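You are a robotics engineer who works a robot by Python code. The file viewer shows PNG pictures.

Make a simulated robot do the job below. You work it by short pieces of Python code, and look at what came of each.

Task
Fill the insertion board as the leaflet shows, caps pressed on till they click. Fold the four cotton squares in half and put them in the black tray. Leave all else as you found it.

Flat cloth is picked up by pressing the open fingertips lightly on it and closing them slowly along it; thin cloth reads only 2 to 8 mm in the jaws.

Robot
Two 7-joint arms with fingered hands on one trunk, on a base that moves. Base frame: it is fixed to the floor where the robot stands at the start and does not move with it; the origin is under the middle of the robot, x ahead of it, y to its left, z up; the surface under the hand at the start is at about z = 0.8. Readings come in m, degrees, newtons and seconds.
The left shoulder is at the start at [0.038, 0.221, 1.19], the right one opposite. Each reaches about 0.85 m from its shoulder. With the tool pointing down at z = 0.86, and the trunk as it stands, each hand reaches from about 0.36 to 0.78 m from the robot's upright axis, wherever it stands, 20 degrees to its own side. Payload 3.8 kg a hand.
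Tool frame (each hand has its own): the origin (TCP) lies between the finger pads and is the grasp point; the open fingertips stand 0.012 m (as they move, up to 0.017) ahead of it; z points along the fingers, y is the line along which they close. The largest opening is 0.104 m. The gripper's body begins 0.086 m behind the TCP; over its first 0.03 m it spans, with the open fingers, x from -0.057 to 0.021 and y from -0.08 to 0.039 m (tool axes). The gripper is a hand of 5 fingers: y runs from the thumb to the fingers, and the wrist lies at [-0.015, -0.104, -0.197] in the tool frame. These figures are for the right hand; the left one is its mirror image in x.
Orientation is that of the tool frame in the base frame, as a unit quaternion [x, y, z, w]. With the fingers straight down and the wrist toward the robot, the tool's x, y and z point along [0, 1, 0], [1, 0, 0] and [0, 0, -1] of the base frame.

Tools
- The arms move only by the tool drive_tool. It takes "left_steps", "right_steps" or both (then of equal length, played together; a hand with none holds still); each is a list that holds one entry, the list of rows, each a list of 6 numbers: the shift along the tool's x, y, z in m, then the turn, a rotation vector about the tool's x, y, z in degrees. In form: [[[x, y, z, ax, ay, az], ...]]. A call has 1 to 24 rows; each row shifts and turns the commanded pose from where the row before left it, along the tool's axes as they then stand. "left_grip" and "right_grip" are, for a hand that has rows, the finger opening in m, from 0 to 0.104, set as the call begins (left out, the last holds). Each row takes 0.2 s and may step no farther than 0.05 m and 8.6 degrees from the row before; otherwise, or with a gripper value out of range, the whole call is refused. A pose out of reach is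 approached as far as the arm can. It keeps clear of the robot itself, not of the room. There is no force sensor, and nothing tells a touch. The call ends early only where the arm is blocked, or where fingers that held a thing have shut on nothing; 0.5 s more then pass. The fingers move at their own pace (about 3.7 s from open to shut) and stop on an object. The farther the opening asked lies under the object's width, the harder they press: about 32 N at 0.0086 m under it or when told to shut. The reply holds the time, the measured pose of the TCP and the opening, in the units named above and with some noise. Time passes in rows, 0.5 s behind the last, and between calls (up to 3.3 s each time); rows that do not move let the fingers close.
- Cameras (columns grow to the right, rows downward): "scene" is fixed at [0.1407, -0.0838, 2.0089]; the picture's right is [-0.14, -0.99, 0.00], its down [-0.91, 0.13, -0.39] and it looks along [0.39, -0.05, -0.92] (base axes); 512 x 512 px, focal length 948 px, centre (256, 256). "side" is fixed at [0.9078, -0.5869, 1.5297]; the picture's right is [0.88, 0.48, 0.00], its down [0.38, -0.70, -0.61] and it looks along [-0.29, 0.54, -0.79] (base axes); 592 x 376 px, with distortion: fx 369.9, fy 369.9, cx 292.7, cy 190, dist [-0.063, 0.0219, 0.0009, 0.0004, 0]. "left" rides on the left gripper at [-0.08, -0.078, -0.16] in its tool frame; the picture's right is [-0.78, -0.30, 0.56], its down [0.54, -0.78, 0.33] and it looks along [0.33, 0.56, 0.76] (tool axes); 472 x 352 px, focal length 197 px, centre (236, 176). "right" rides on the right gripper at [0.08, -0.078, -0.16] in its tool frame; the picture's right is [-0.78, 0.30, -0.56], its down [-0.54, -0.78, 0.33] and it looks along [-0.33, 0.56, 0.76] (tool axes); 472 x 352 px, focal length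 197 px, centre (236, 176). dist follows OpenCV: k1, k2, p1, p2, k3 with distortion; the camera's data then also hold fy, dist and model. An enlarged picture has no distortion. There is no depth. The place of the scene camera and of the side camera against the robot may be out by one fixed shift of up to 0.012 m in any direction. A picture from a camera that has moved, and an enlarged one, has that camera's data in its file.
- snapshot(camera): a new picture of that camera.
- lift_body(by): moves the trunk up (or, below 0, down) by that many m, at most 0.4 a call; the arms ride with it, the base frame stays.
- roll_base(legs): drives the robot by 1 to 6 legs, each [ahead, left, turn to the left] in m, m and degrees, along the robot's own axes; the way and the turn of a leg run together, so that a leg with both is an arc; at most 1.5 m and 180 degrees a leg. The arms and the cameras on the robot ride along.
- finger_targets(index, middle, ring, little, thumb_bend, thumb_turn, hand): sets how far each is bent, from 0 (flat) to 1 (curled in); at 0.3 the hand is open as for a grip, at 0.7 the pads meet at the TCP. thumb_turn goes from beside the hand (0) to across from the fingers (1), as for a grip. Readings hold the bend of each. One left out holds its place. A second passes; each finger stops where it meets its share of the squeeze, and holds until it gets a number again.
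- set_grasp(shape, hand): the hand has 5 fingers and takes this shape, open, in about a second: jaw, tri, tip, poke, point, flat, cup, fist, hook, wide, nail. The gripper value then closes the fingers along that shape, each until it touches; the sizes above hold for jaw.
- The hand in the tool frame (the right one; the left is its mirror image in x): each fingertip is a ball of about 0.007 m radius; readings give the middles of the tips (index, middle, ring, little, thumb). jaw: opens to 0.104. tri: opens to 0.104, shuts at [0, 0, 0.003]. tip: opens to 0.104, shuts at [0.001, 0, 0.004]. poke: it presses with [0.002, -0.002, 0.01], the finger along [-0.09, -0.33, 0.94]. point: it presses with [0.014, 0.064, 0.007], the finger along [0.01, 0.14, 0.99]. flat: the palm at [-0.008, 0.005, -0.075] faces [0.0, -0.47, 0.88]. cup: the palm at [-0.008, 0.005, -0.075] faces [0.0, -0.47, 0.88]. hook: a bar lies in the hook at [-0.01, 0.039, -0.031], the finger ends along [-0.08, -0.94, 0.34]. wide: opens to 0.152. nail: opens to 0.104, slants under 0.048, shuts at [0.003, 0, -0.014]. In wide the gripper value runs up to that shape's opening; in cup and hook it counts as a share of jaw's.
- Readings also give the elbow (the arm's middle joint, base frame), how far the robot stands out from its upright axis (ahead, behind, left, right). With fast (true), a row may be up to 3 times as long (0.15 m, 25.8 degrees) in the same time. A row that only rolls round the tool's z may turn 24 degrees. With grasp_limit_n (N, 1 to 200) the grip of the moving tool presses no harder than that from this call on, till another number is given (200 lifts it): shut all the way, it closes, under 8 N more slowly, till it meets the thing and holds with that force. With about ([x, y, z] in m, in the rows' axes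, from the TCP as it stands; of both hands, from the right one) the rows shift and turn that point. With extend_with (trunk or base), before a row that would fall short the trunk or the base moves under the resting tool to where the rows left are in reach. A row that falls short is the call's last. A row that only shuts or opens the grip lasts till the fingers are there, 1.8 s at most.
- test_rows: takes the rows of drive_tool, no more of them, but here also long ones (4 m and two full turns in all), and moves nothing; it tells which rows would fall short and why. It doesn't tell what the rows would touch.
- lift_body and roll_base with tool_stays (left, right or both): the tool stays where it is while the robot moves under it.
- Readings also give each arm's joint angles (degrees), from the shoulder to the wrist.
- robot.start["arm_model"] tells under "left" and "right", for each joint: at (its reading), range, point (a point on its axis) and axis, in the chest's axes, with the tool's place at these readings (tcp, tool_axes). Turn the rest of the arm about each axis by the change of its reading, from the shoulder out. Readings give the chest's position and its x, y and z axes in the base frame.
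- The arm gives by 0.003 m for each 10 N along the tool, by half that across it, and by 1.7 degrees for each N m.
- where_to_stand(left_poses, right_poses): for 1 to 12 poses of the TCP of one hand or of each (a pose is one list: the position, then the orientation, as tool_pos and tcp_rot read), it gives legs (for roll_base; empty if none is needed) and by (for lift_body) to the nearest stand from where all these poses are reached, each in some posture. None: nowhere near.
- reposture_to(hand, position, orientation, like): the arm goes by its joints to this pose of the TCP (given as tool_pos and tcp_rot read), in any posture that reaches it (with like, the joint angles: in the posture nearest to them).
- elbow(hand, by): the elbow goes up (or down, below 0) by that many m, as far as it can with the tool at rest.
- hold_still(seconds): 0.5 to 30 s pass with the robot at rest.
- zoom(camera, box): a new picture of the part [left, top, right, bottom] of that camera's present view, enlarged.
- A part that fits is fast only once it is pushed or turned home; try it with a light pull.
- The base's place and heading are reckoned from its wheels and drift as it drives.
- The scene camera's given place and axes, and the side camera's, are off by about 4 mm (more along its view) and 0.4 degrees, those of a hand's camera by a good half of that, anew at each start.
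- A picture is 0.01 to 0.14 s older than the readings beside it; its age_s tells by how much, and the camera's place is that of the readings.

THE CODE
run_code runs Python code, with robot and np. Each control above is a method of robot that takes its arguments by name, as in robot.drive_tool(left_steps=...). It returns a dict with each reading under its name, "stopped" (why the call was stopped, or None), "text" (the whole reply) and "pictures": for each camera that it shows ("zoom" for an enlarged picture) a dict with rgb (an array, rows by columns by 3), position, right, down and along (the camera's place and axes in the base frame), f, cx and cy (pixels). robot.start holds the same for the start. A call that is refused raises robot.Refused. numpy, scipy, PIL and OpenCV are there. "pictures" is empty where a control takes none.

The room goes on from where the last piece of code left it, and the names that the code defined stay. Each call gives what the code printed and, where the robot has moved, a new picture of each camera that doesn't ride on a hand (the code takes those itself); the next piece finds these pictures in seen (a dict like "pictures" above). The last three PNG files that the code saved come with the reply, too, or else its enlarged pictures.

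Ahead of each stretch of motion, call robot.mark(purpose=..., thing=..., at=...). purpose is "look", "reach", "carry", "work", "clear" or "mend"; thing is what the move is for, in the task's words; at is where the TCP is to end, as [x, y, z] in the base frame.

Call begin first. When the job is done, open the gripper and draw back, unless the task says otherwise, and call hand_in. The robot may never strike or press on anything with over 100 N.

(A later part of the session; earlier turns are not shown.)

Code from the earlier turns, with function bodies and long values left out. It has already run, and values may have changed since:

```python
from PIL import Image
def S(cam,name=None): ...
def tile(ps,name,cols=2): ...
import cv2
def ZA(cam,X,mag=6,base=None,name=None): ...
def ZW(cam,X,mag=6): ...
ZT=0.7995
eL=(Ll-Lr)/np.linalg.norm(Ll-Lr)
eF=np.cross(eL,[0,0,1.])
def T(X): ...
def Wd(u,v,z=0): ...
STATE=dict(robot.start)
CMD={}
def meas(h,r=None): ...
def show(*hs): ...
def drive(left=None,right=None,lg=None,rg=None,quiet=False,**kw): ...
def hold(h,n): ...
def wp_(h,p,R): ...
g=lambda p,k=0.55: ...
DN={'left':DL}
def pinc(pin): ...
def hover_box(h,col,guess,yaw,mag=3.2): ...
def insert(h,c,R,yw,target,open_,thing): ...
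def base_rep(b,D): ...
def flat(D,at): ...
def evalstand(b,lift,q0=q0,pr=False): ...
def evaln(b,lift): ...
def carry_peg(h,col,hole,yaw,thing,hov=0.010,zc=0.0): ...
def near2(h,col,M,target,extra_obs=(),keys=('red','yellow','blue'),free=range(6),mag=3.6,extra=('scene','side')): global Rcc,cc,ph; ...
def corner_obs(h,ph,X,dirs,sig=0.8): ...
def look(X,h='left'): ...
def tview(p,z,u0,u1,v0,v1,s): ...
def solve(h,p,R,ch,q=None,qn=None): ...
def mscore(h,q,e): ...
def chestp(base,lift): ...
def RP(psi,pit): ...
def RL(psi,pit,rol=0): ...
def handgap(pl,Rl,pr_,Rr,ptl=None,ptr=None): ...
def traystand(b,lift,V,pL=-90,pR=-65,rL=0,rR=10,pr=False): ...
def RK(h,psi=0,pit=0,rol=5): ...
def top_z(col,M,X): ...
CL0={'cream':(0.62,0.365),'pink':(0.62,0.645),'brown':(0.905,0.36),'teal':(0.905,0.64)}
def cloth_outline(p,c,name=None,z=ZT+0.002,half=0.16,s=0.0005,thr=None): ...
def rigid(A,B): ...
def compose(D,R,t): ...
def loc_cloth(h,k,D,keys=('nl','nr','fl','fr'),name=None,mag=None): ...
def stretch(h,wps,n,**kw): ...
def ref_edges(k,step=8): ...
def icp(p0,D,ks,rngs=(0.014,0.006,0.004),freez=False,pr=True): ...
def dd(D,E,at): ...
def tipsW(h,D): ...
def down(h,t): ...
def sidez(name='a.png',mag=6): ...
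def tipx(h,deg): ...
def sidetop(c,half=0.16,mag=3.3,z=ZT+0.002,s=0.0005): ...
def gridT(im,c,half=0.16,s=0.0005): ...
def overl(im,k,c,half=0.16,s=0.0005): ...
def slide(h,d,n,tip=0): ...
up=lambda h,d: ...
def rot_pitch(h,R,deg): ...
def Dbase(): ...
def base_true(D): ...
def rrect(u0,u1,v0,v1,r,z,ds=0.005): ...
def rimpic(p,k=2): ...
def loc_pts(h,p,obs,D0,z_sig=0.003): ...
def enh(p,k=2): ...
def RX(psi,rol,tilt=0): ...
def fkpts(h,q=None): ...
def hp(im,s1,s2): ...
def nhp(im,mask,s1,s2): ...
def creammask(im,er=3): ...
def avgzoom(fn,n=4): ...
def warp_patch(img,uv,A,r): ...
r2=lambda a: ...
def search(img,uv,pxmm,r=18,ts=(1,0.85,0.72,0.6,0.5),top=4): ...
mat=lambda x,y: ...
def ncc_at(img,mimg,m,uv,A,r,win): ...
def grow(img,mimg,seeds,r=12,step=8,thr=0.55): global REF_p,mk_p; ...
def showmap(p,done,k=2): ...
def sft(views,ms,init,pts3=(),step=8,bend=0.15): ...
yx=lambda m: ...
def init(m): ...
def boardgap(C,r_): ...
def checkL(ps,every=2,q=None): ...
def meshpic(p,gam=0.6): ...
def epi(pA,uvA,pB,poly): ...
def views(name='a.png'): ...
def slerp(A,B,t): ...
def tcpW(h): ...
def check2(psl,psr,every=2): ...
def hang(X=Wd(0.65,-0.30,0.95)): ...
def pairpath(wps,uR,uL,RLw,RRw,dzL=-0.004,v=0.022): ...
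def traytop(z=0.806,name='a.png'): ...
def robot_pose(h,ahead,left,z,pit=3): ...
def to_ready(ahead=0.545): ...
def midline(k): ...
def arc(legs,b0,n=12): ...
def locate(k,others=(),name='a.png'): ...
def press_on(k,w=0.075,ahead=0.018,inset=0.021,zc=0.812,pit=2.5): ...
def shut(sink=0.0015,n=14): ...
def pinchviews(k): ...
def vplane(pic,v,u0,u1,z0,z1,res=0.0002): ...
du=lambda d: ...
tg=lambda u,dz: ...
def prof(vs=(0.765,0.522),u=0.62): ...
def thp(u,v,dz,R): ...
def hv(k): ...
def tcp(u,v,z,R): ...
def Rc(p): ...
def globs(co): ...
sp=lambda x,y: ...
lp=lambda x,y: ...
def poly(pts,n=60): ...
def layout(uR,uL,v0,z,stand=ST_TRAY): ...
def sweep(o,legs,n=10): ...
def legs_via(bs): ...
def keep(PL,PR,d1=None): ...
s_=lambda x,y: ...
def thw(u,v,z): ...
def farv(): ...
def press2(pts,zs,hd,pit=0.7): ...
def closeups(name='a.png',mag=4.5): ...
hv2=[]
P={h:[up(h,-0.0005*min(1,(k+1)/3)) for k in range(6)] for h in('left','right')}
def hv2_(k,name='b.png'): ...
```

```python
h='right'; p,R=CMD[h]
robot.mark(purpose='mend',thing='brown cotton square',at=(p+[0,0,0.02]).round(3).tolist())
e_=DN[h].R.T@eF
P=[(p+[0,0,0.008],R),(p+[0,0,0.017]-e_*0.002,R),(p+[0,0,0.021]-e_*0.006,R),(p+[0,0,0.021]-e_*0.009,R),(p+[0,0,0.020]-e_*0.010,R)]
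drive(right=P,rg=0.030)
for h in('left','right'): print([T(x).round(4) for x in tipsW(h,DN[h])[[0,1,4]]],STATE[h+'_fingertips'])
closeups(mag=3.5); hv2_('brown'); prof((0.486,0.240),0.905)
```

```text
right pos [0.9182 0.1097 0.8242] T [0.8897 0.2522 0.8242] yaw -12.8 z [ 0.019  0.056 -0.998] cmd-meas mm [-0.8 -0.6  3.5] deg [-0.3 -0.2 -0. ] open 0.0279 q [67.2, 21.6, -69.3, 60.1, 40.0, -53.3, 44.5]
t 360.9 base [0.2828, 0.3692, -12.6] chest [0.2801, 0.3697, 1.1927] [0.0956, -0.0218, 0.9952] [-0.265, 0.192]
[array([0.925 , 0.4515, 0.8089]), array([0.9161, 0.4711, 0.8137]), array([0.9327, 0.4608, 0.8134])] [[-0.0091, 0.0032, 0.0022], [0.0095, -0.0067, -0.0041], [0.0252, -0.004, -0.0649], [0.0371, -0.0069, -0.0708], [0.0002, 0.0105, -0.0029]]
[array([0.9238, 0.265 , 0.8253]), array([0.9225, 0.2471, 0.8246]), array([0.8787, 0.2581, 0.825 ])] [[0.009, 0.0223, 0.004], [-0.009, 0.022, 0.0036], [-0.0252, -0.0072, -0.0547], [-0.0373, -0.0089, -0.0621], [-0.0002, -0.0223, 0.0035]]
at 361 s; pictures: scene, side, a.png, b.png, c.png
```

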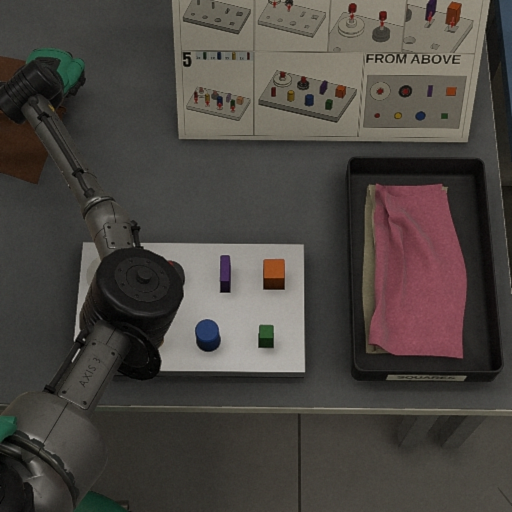

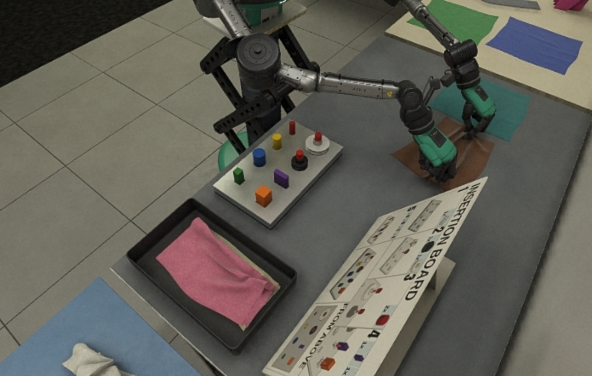

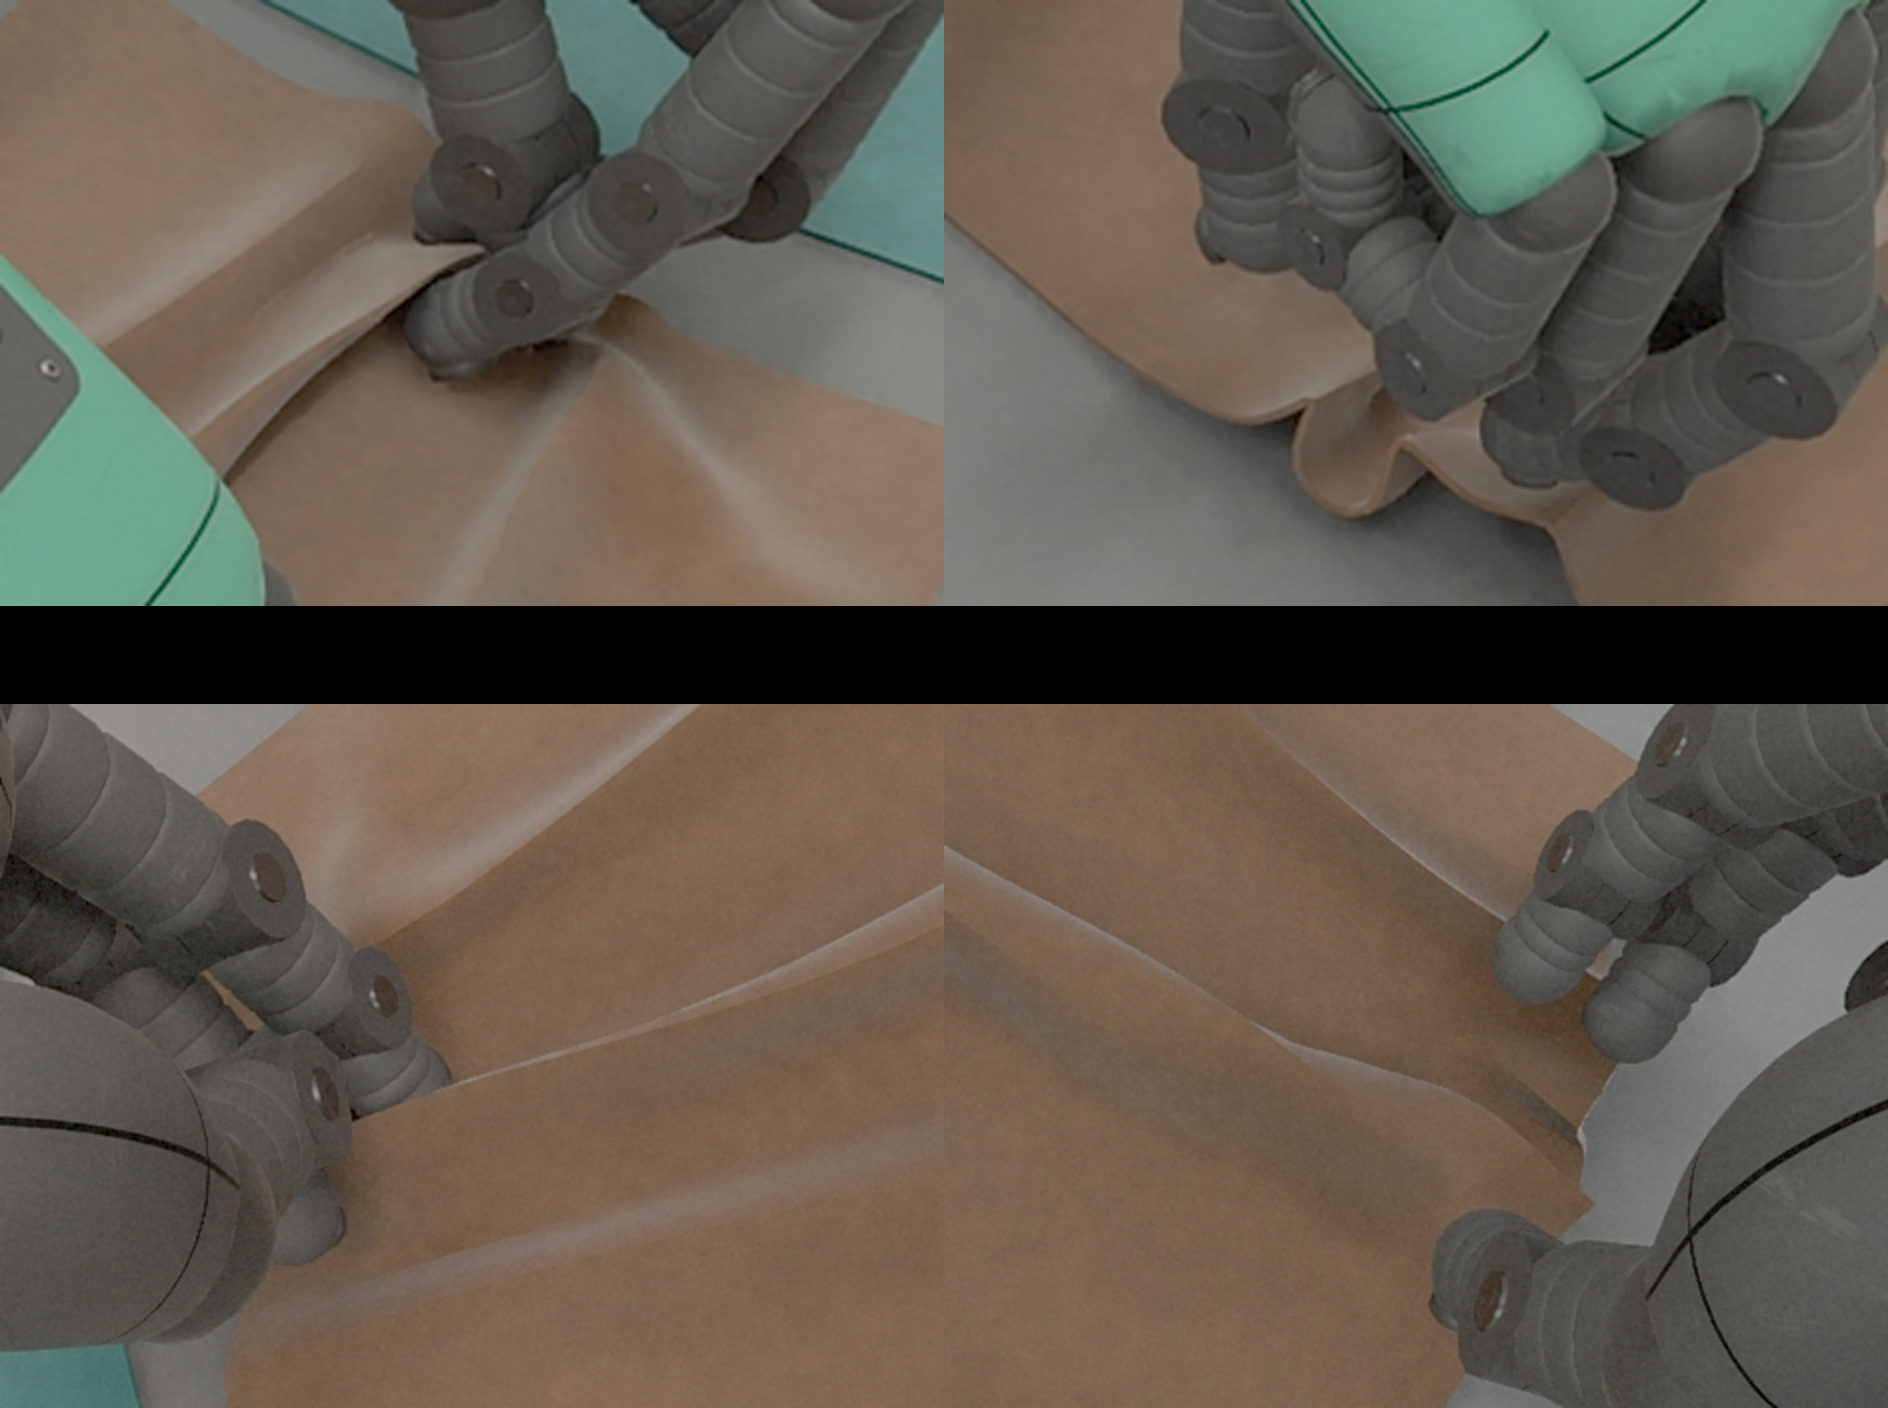

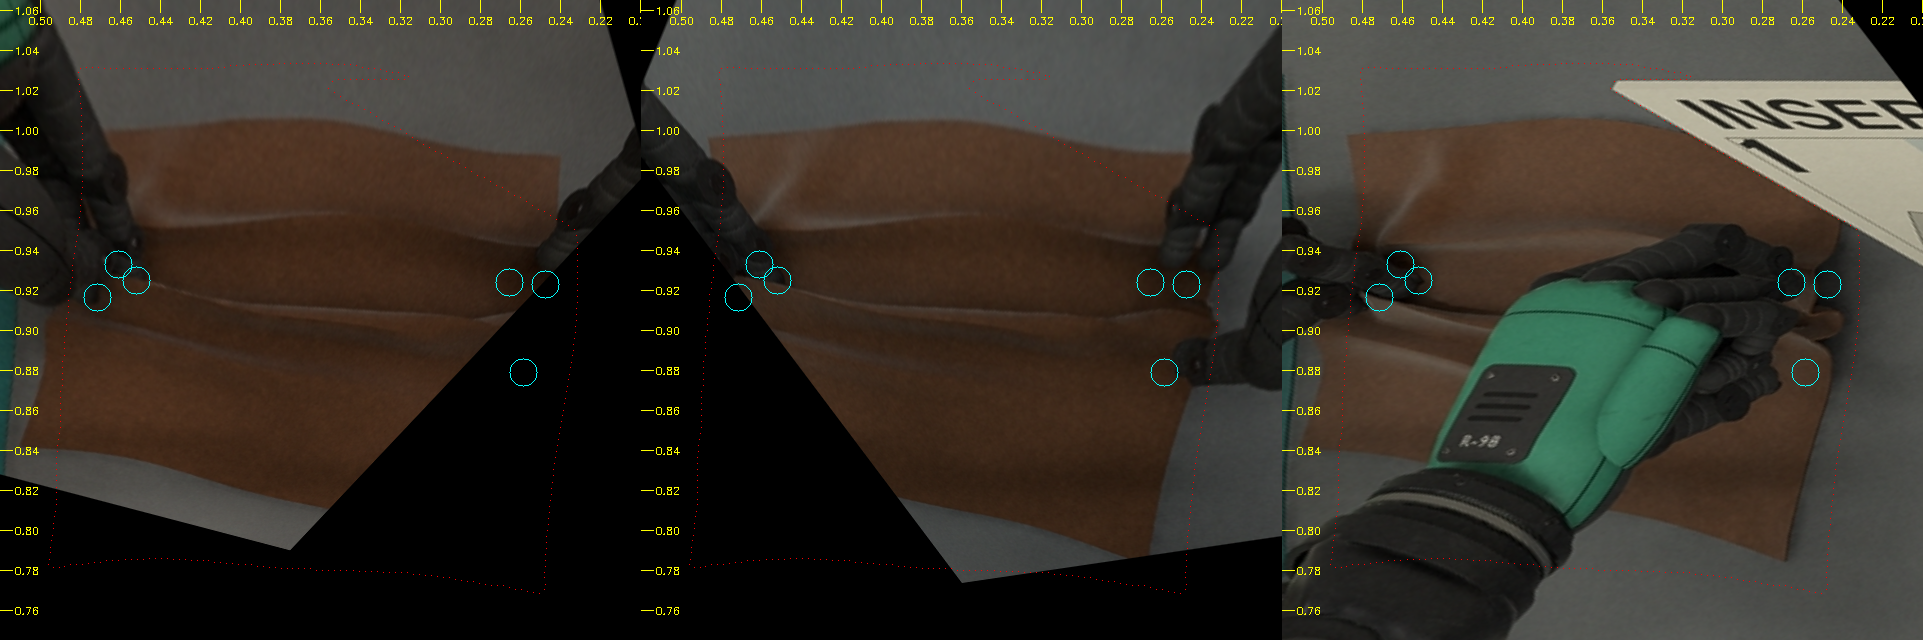

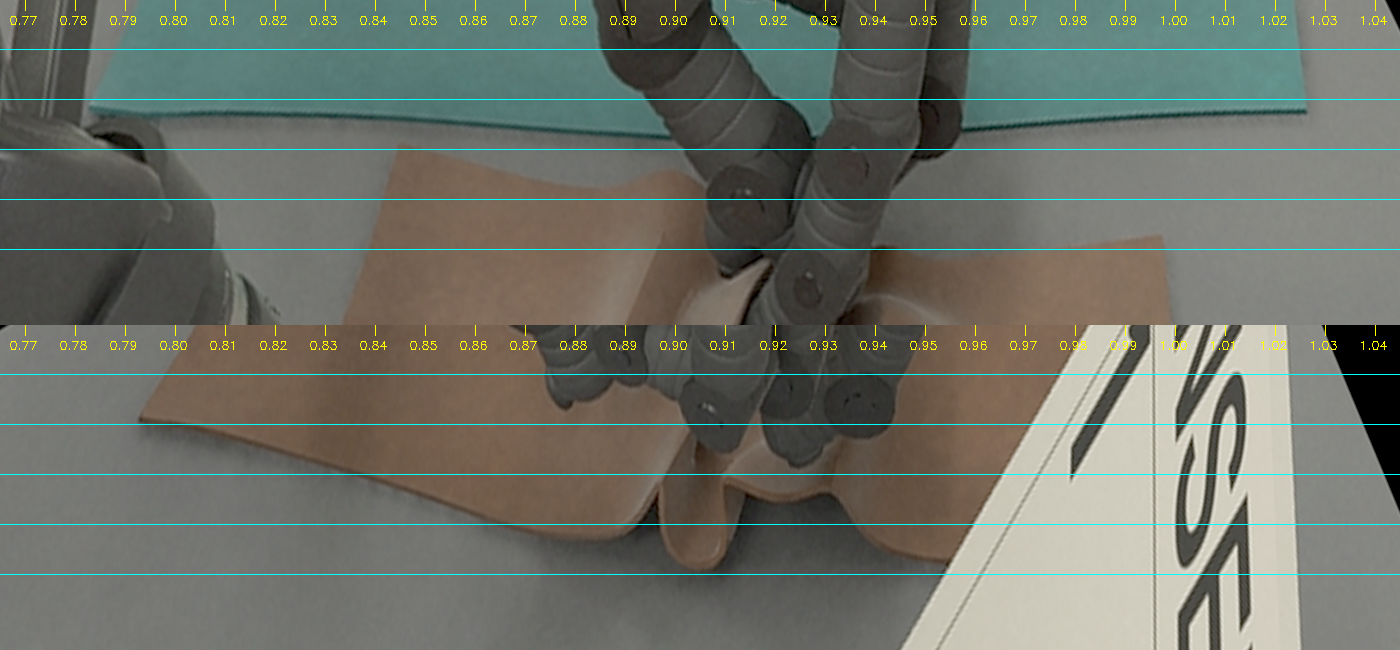

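```python
h='right'; pm,Rm=meas(h); CMD[h]=(pm+[0,0,-0.0007],Rm); show('left')
p,R=wp_(h,Wd(0.9005,0.262,0.814),RK(h,-5,2.0,3.5)); p[2]=0.8025
P=[(np.r_[p[:2],0.820],R),(np.r_[p[:2],0.812],R),(np.r_[p[:2],0.806],R),(p,R)]
robot.mark(purpose='reach',thing='brown cotton square',at=p.round(3).tolist())
drive(right=P,rg=0.034)
print([T(x).round(4) for x in tipsW(h,DN[h])[[0,1,4]]],STATE[h+'_fingertips'])
robot.mark(purpose='work',thing='brown cotton square',at=p.round(3).tolist())
drive(right=hold(h,3),rg=0.026,grasp_limit_n=16)
print([T(x).round(4) for x in tipsW(h,DN[h])[[0,1,4]]],STATE[h+'_fingertips'])
closeups(mag=3.5); hv2_('brown'); prof((0.486,0.240),0.905)
```

```text
left pos [0.976  0.3189 0.8119] T [0.914  0.4679 0.8119] yaw -12.7 z [-0.001 -0.072 -0.997] cmd-meas mm [-0.7  0.2  1.2] deg [-0.1 -0.1  0. ] open 0.0 q [62.3, 16.1, -58.6, 54.2, 33.4, -52.7, 38.8]
t 360.9 base [0.2828, 0.3692, -12.6] chest [0.2801, 0.3697, 1.1927] [0.0956, -0.0218, 0.9952] [-0.265, 0.192]
right pos [0.9181 0.1155 0.8074] T [0.8887 0.2579 0.8074] yaw -14.8 z [ 0.051  0.052 -0.997] cmd-meas mm [ 0.5 -0.8 -4.9] deg [-0.1  0.1 -0.2] open 0.0324 q [65.3, 20.5, -69.8, 59.3, 35.3, -51.4, 49.5]
t 362.0 base [0.2827, 0.3692, -12.6] chest [0.2787, 0.3702, 1.193] [0.0943, -0.0214, 0.9953] [-0.265, 0.192]
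[array([0.9241, 0.2697, 0.8097]), array([0.9229, 0.2518, 0.8081]), array([0.8754, 0.2645, 0.8076])] [[0.0089, 0.0234, 0.0035], [-0.0091, 0.0237, 0.004], [-0.0252, -0.0072, -0.0547], [-0.0373, -0.0089, -0.0621], [-0.0005, -0.0247, 0.0033]]
right pos [0.9188 0.1151 0.8048] T [0.8894 0.2577 0.8048] yaw -14.8 z [ 0.052  0.05  -0.997] cmd-meas mm [-0.2 -0.4 -2.3] deg [-0.   0.2 -0.2] open 0.0171 q [65.1, 20.4, -69.9, 59.2, 34.9, -51.2, 49.7]
t 363.3 base [0.2828, 0.3692, -12.6] chest [0.2798, 0.3699, 1.1927] [0.0952, -0.0217, 0.9952] [-0.265, 0.192]
[array([0.9158, 0.2696, 0.8067]), array([0.9119, 0.2529, 0.8073]), array([0.8912, 0.2642, 0.8082])] [[0.0083, 0.0143, 0.0036], [-0.0086, 0.0119, 0.0018], [-0.0248, -0.0068, -0.0627], [-0.0362, -0.0072, -0.0693], [0.0009, -0.0096, 0.0007]]
at 363 s; pictures: scene, side, a.png, b.png, c.png
```

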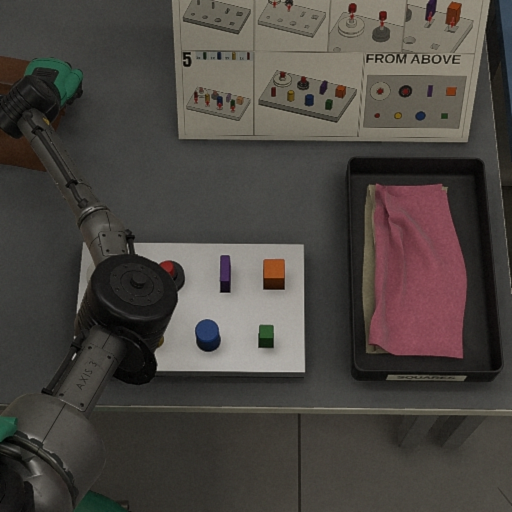

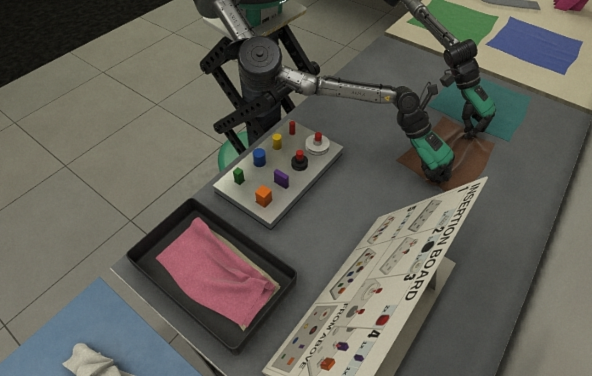

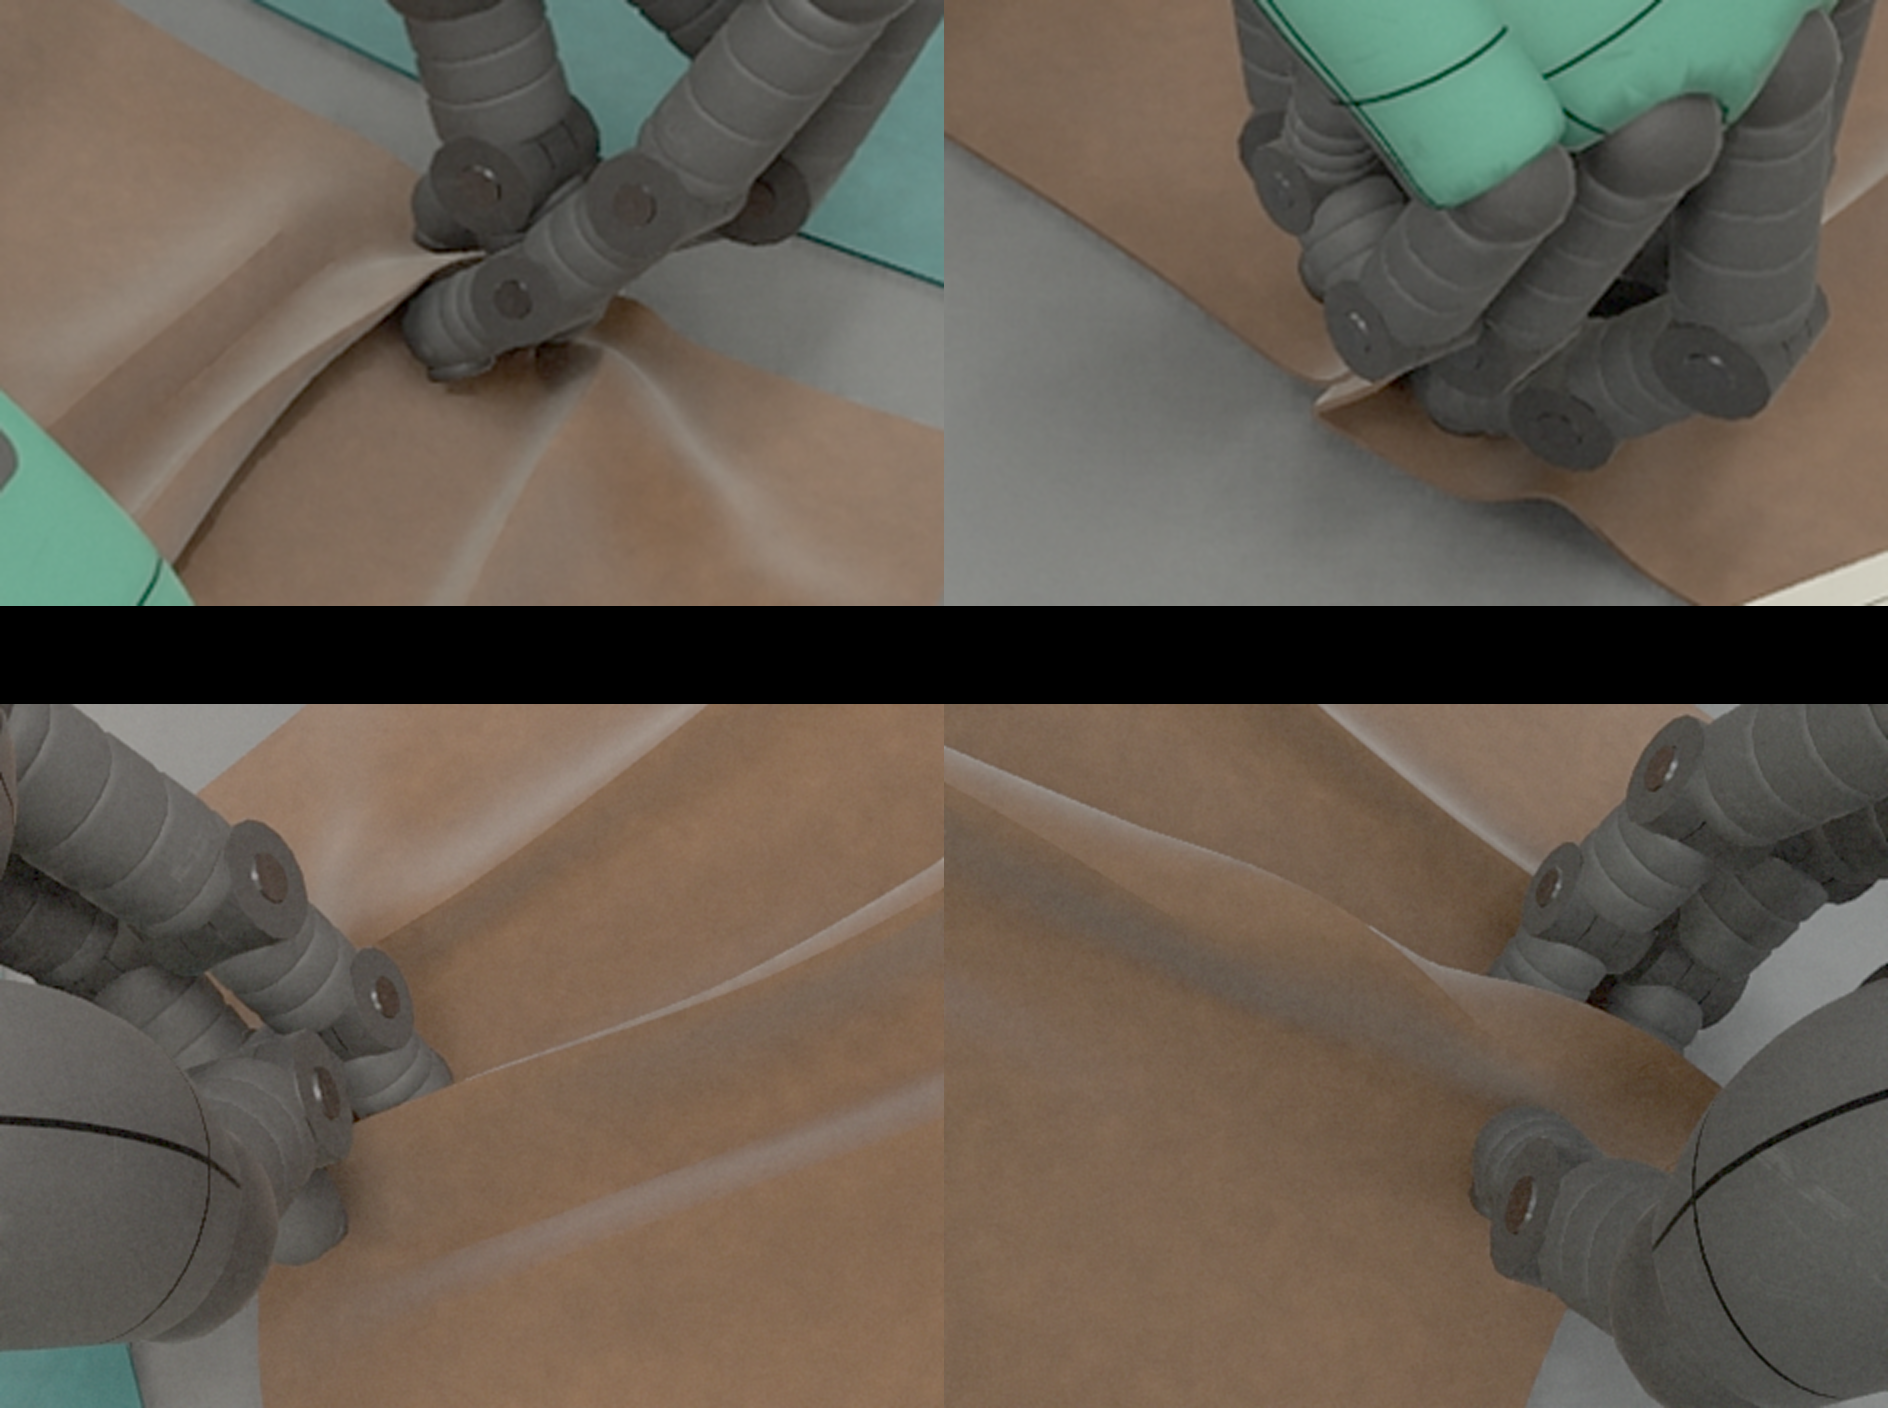

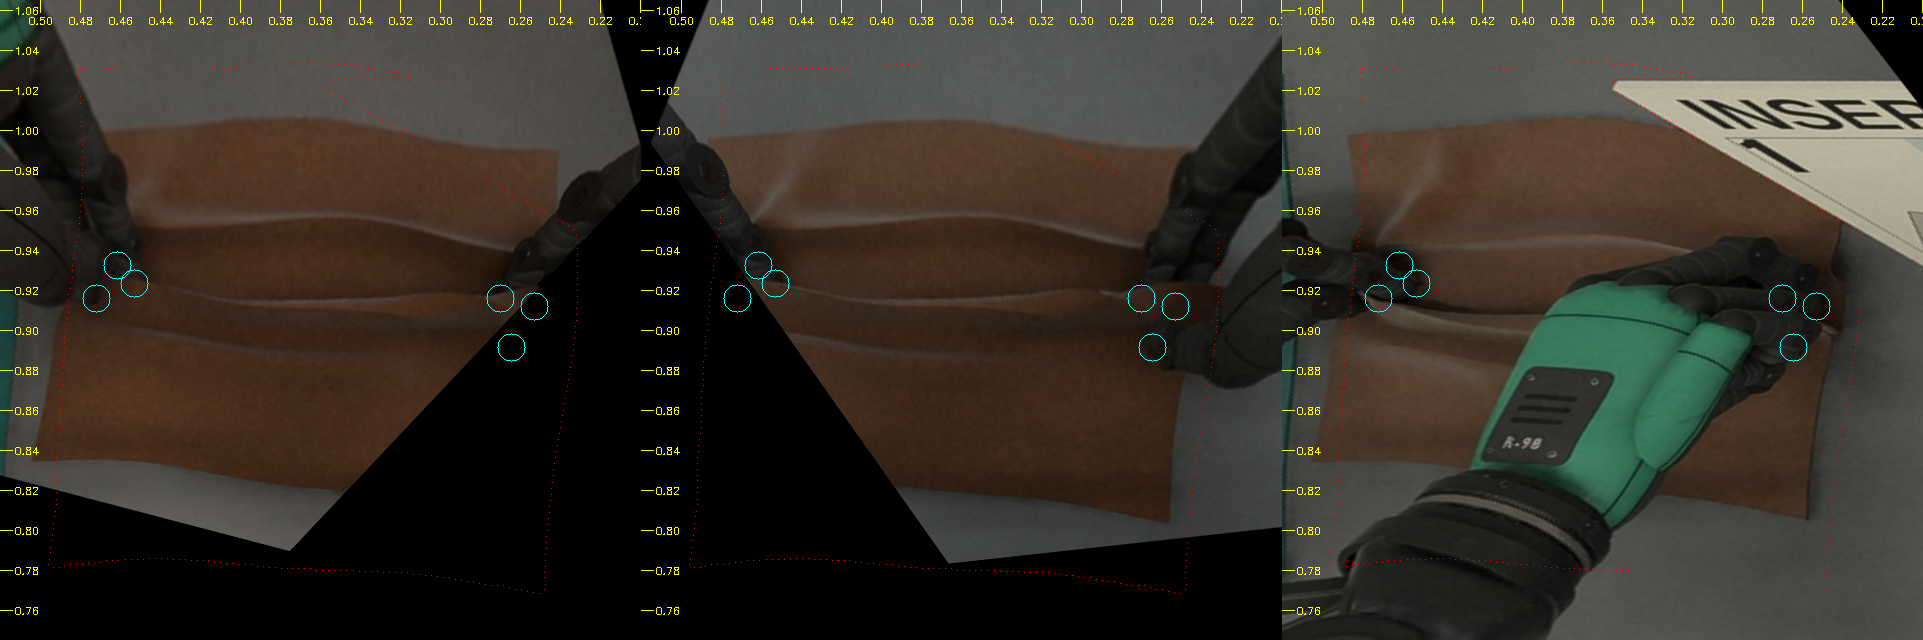

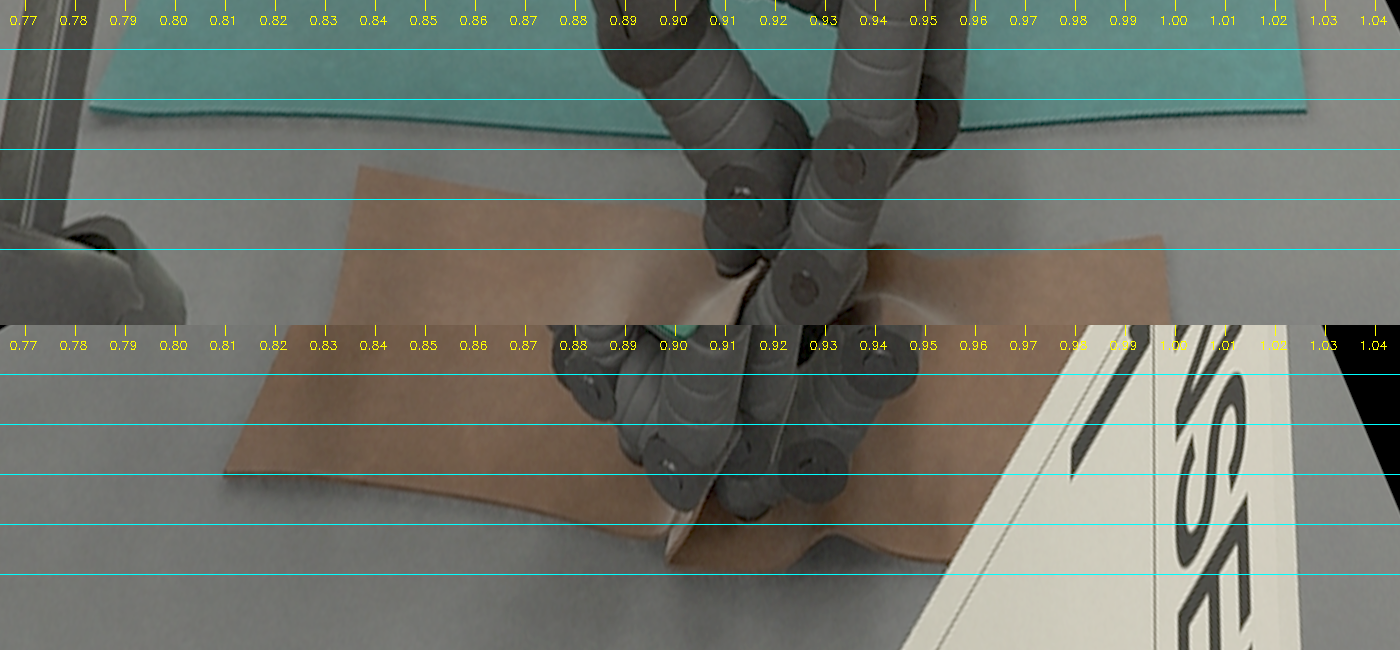

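```python
h='right'
drive(right=hold(h,4),rg=0.0,grasp_limit_n=11)
print([T(x).round(4) for x in tipsW(h,DN[h])[[0,1,4]]],STATE[h+'_fingertips'],STATE['left_fingertips'])
closeups(mag=3.5)
```

```text
right pos [0.9191 0.1147 0.8049] T [0.8898 0.2573 0.8049] yaw -14.8 z [ 0.052  0.05  -0.997] cmd-meas mm [-0.5  0.  -2.4] deg [-0.   0.2 -0.2] open 0.0096 q [65.1, 20.4, -69.9, 59.1, 34.9, -51.1, 49.7]
t 364.8 base [0.2828, 0.3692, -12.6] chest [0.2798, 0.3699, 1.1927] [0.0953, -0.0218, 0.9952] [-0.265, 0.192]
[array([0.9102, 0.2698, 0.8069]), array([0.9098, 0.2522, 0.8069]), array([0.8958, 0.2633, 0.8091])] [[0.0083, 0.0084, 0.0032], [-0.0092, 0.0095, 0.0022], [-0.0243, -0.0039, -0.0654], [-0.0377, -0.0059, -0.0708], [0.0008, -0.0053, 0.0001]] [[-0.0086, 0.002, 0.0026], [0.0095, -0.0067, -0.0041], [0.0252, -0.004, -0.0649], [0.0371, -0.0069, -0.0708], [0.0002, 0.0105, -0.0029]]
at 365 s; pictures: scene, side, a.png
```

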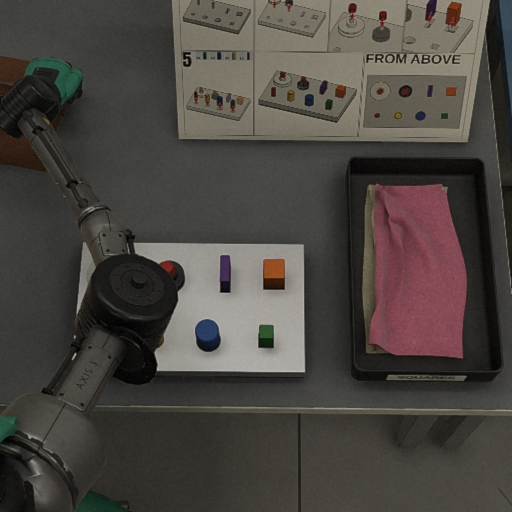

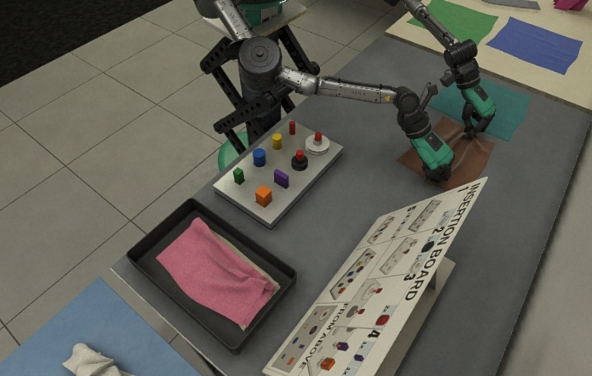

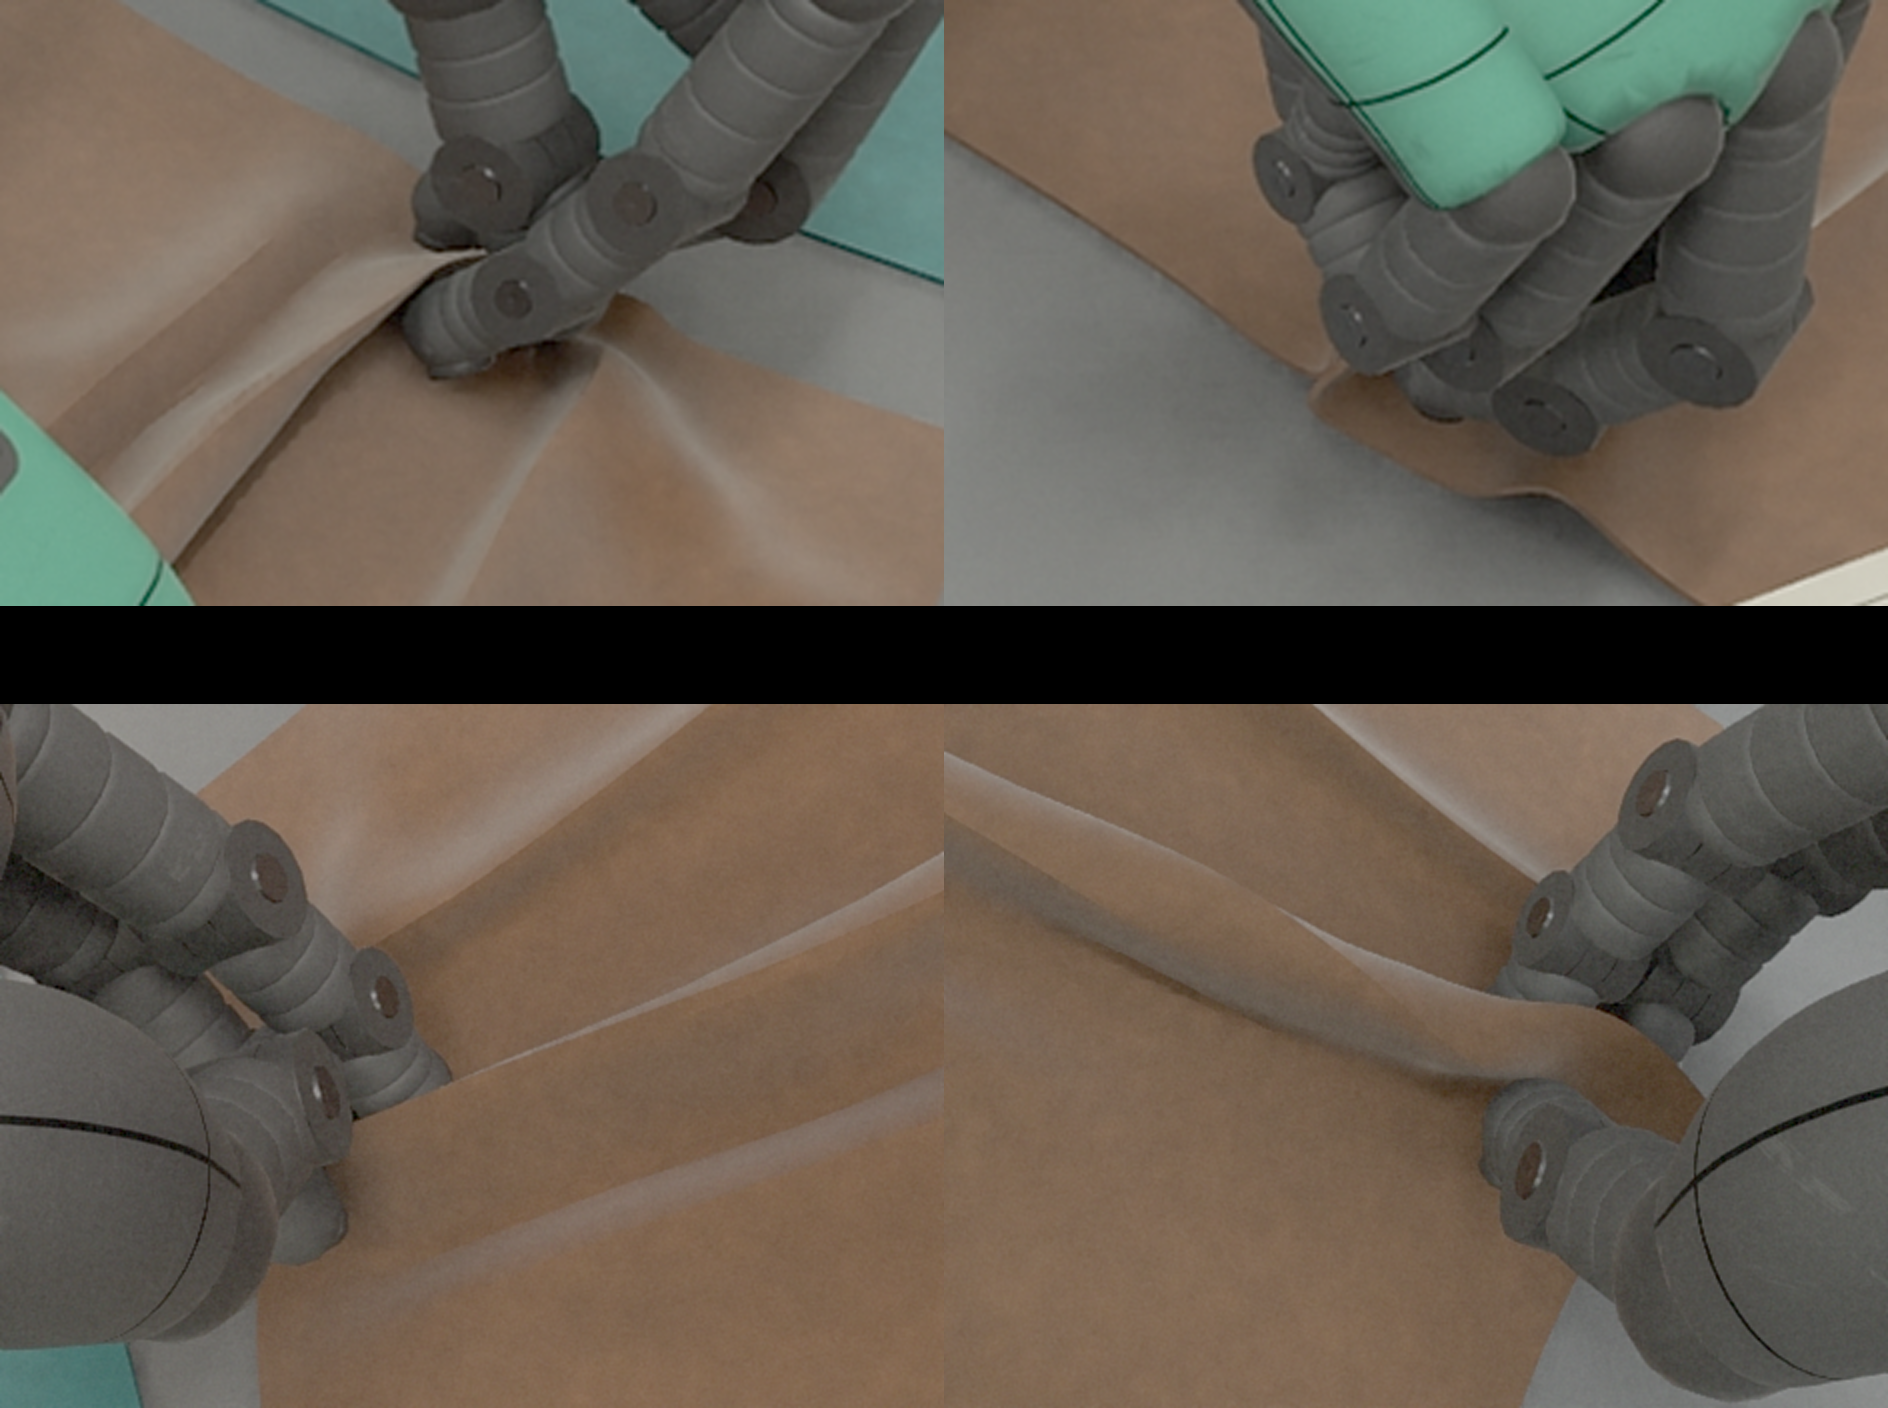

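```python
robot.mark(purpose='work',thing='brown cotton square',at=(meas('left')[0]+[0,0,0.04]).round(3).tolist())
P={}
for h,s in(('left',-1),('right',1)):
    p,R=CMD[h]; ex=0.003 if h=='right' else 0.0
    P[h]=[(p+[0,0,dz+ex]+eL*s*0.001*min(1,k/3),R) for k,dz in enumerate((0.003,0.008,0.016,0.027,0.036,0.041),1)]
drive(left=P['left'],right=P['right'])
print(STATE['left_fingertips'],STATE['right_fingertips'])
closeups(mag=3.0); z=ZW('side',Wd(0.91,0.36,0.83),4); Image.fromarray(cv2.resize(g(z,0.6),None,fx=2,fy=2)).save('b.png')
```

```text
left pos [0.9764 0.3187 0.8523] T [0.9144 0.4678 0.8523] yaw -12.7 z [-0.001 -0.072 -0.997] cmd-meas mm [-1.3 -0.6  1.8] deg [-0.1 -0.1  0. ] open 0.0 q [64.2, 18.0, -57.0, 59.6, 34.3, -58.4, 38.8]
right pos [0.9181 0.1161 0.8463] T [0.8886 0.2585 0.8463] yaw -14.9 z [ 0.049  0.051 -0.997] cmd-meas mm [ 0.6 -0.4  0.2] deg [-0.  0.  0.] open 0.0084 q [67.3, 22.7, -68.0, 64.9, 36.5, -56.9, 49.2]
t 366.6 base [0.2828, 0.3692, -12.6] chest [0.2802, 0.3699, 1.1926] [0.0957, -0.0218, 0.9952] [-0.265, 0.192]
[[-0.0084, 0.0006, 0.0019], [0.0096, -0.0054, -0.0048], [0.0249, -0.0044, -0.0671], [0.0369, -0.0061, -0.0726], [0.0004, 0.0114, -0.0047]] [[0.0083, 0.0084, 0.0032], [-0.0094, 0.0084, 0.002], [-0.0243, -0.0039, -0.0654], [-0.0377, -0.0059, -0.0708], [0.0014, -0.0052, 0.0007]]
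at 367 s; pictures: scene, side, a.png, b.png
```

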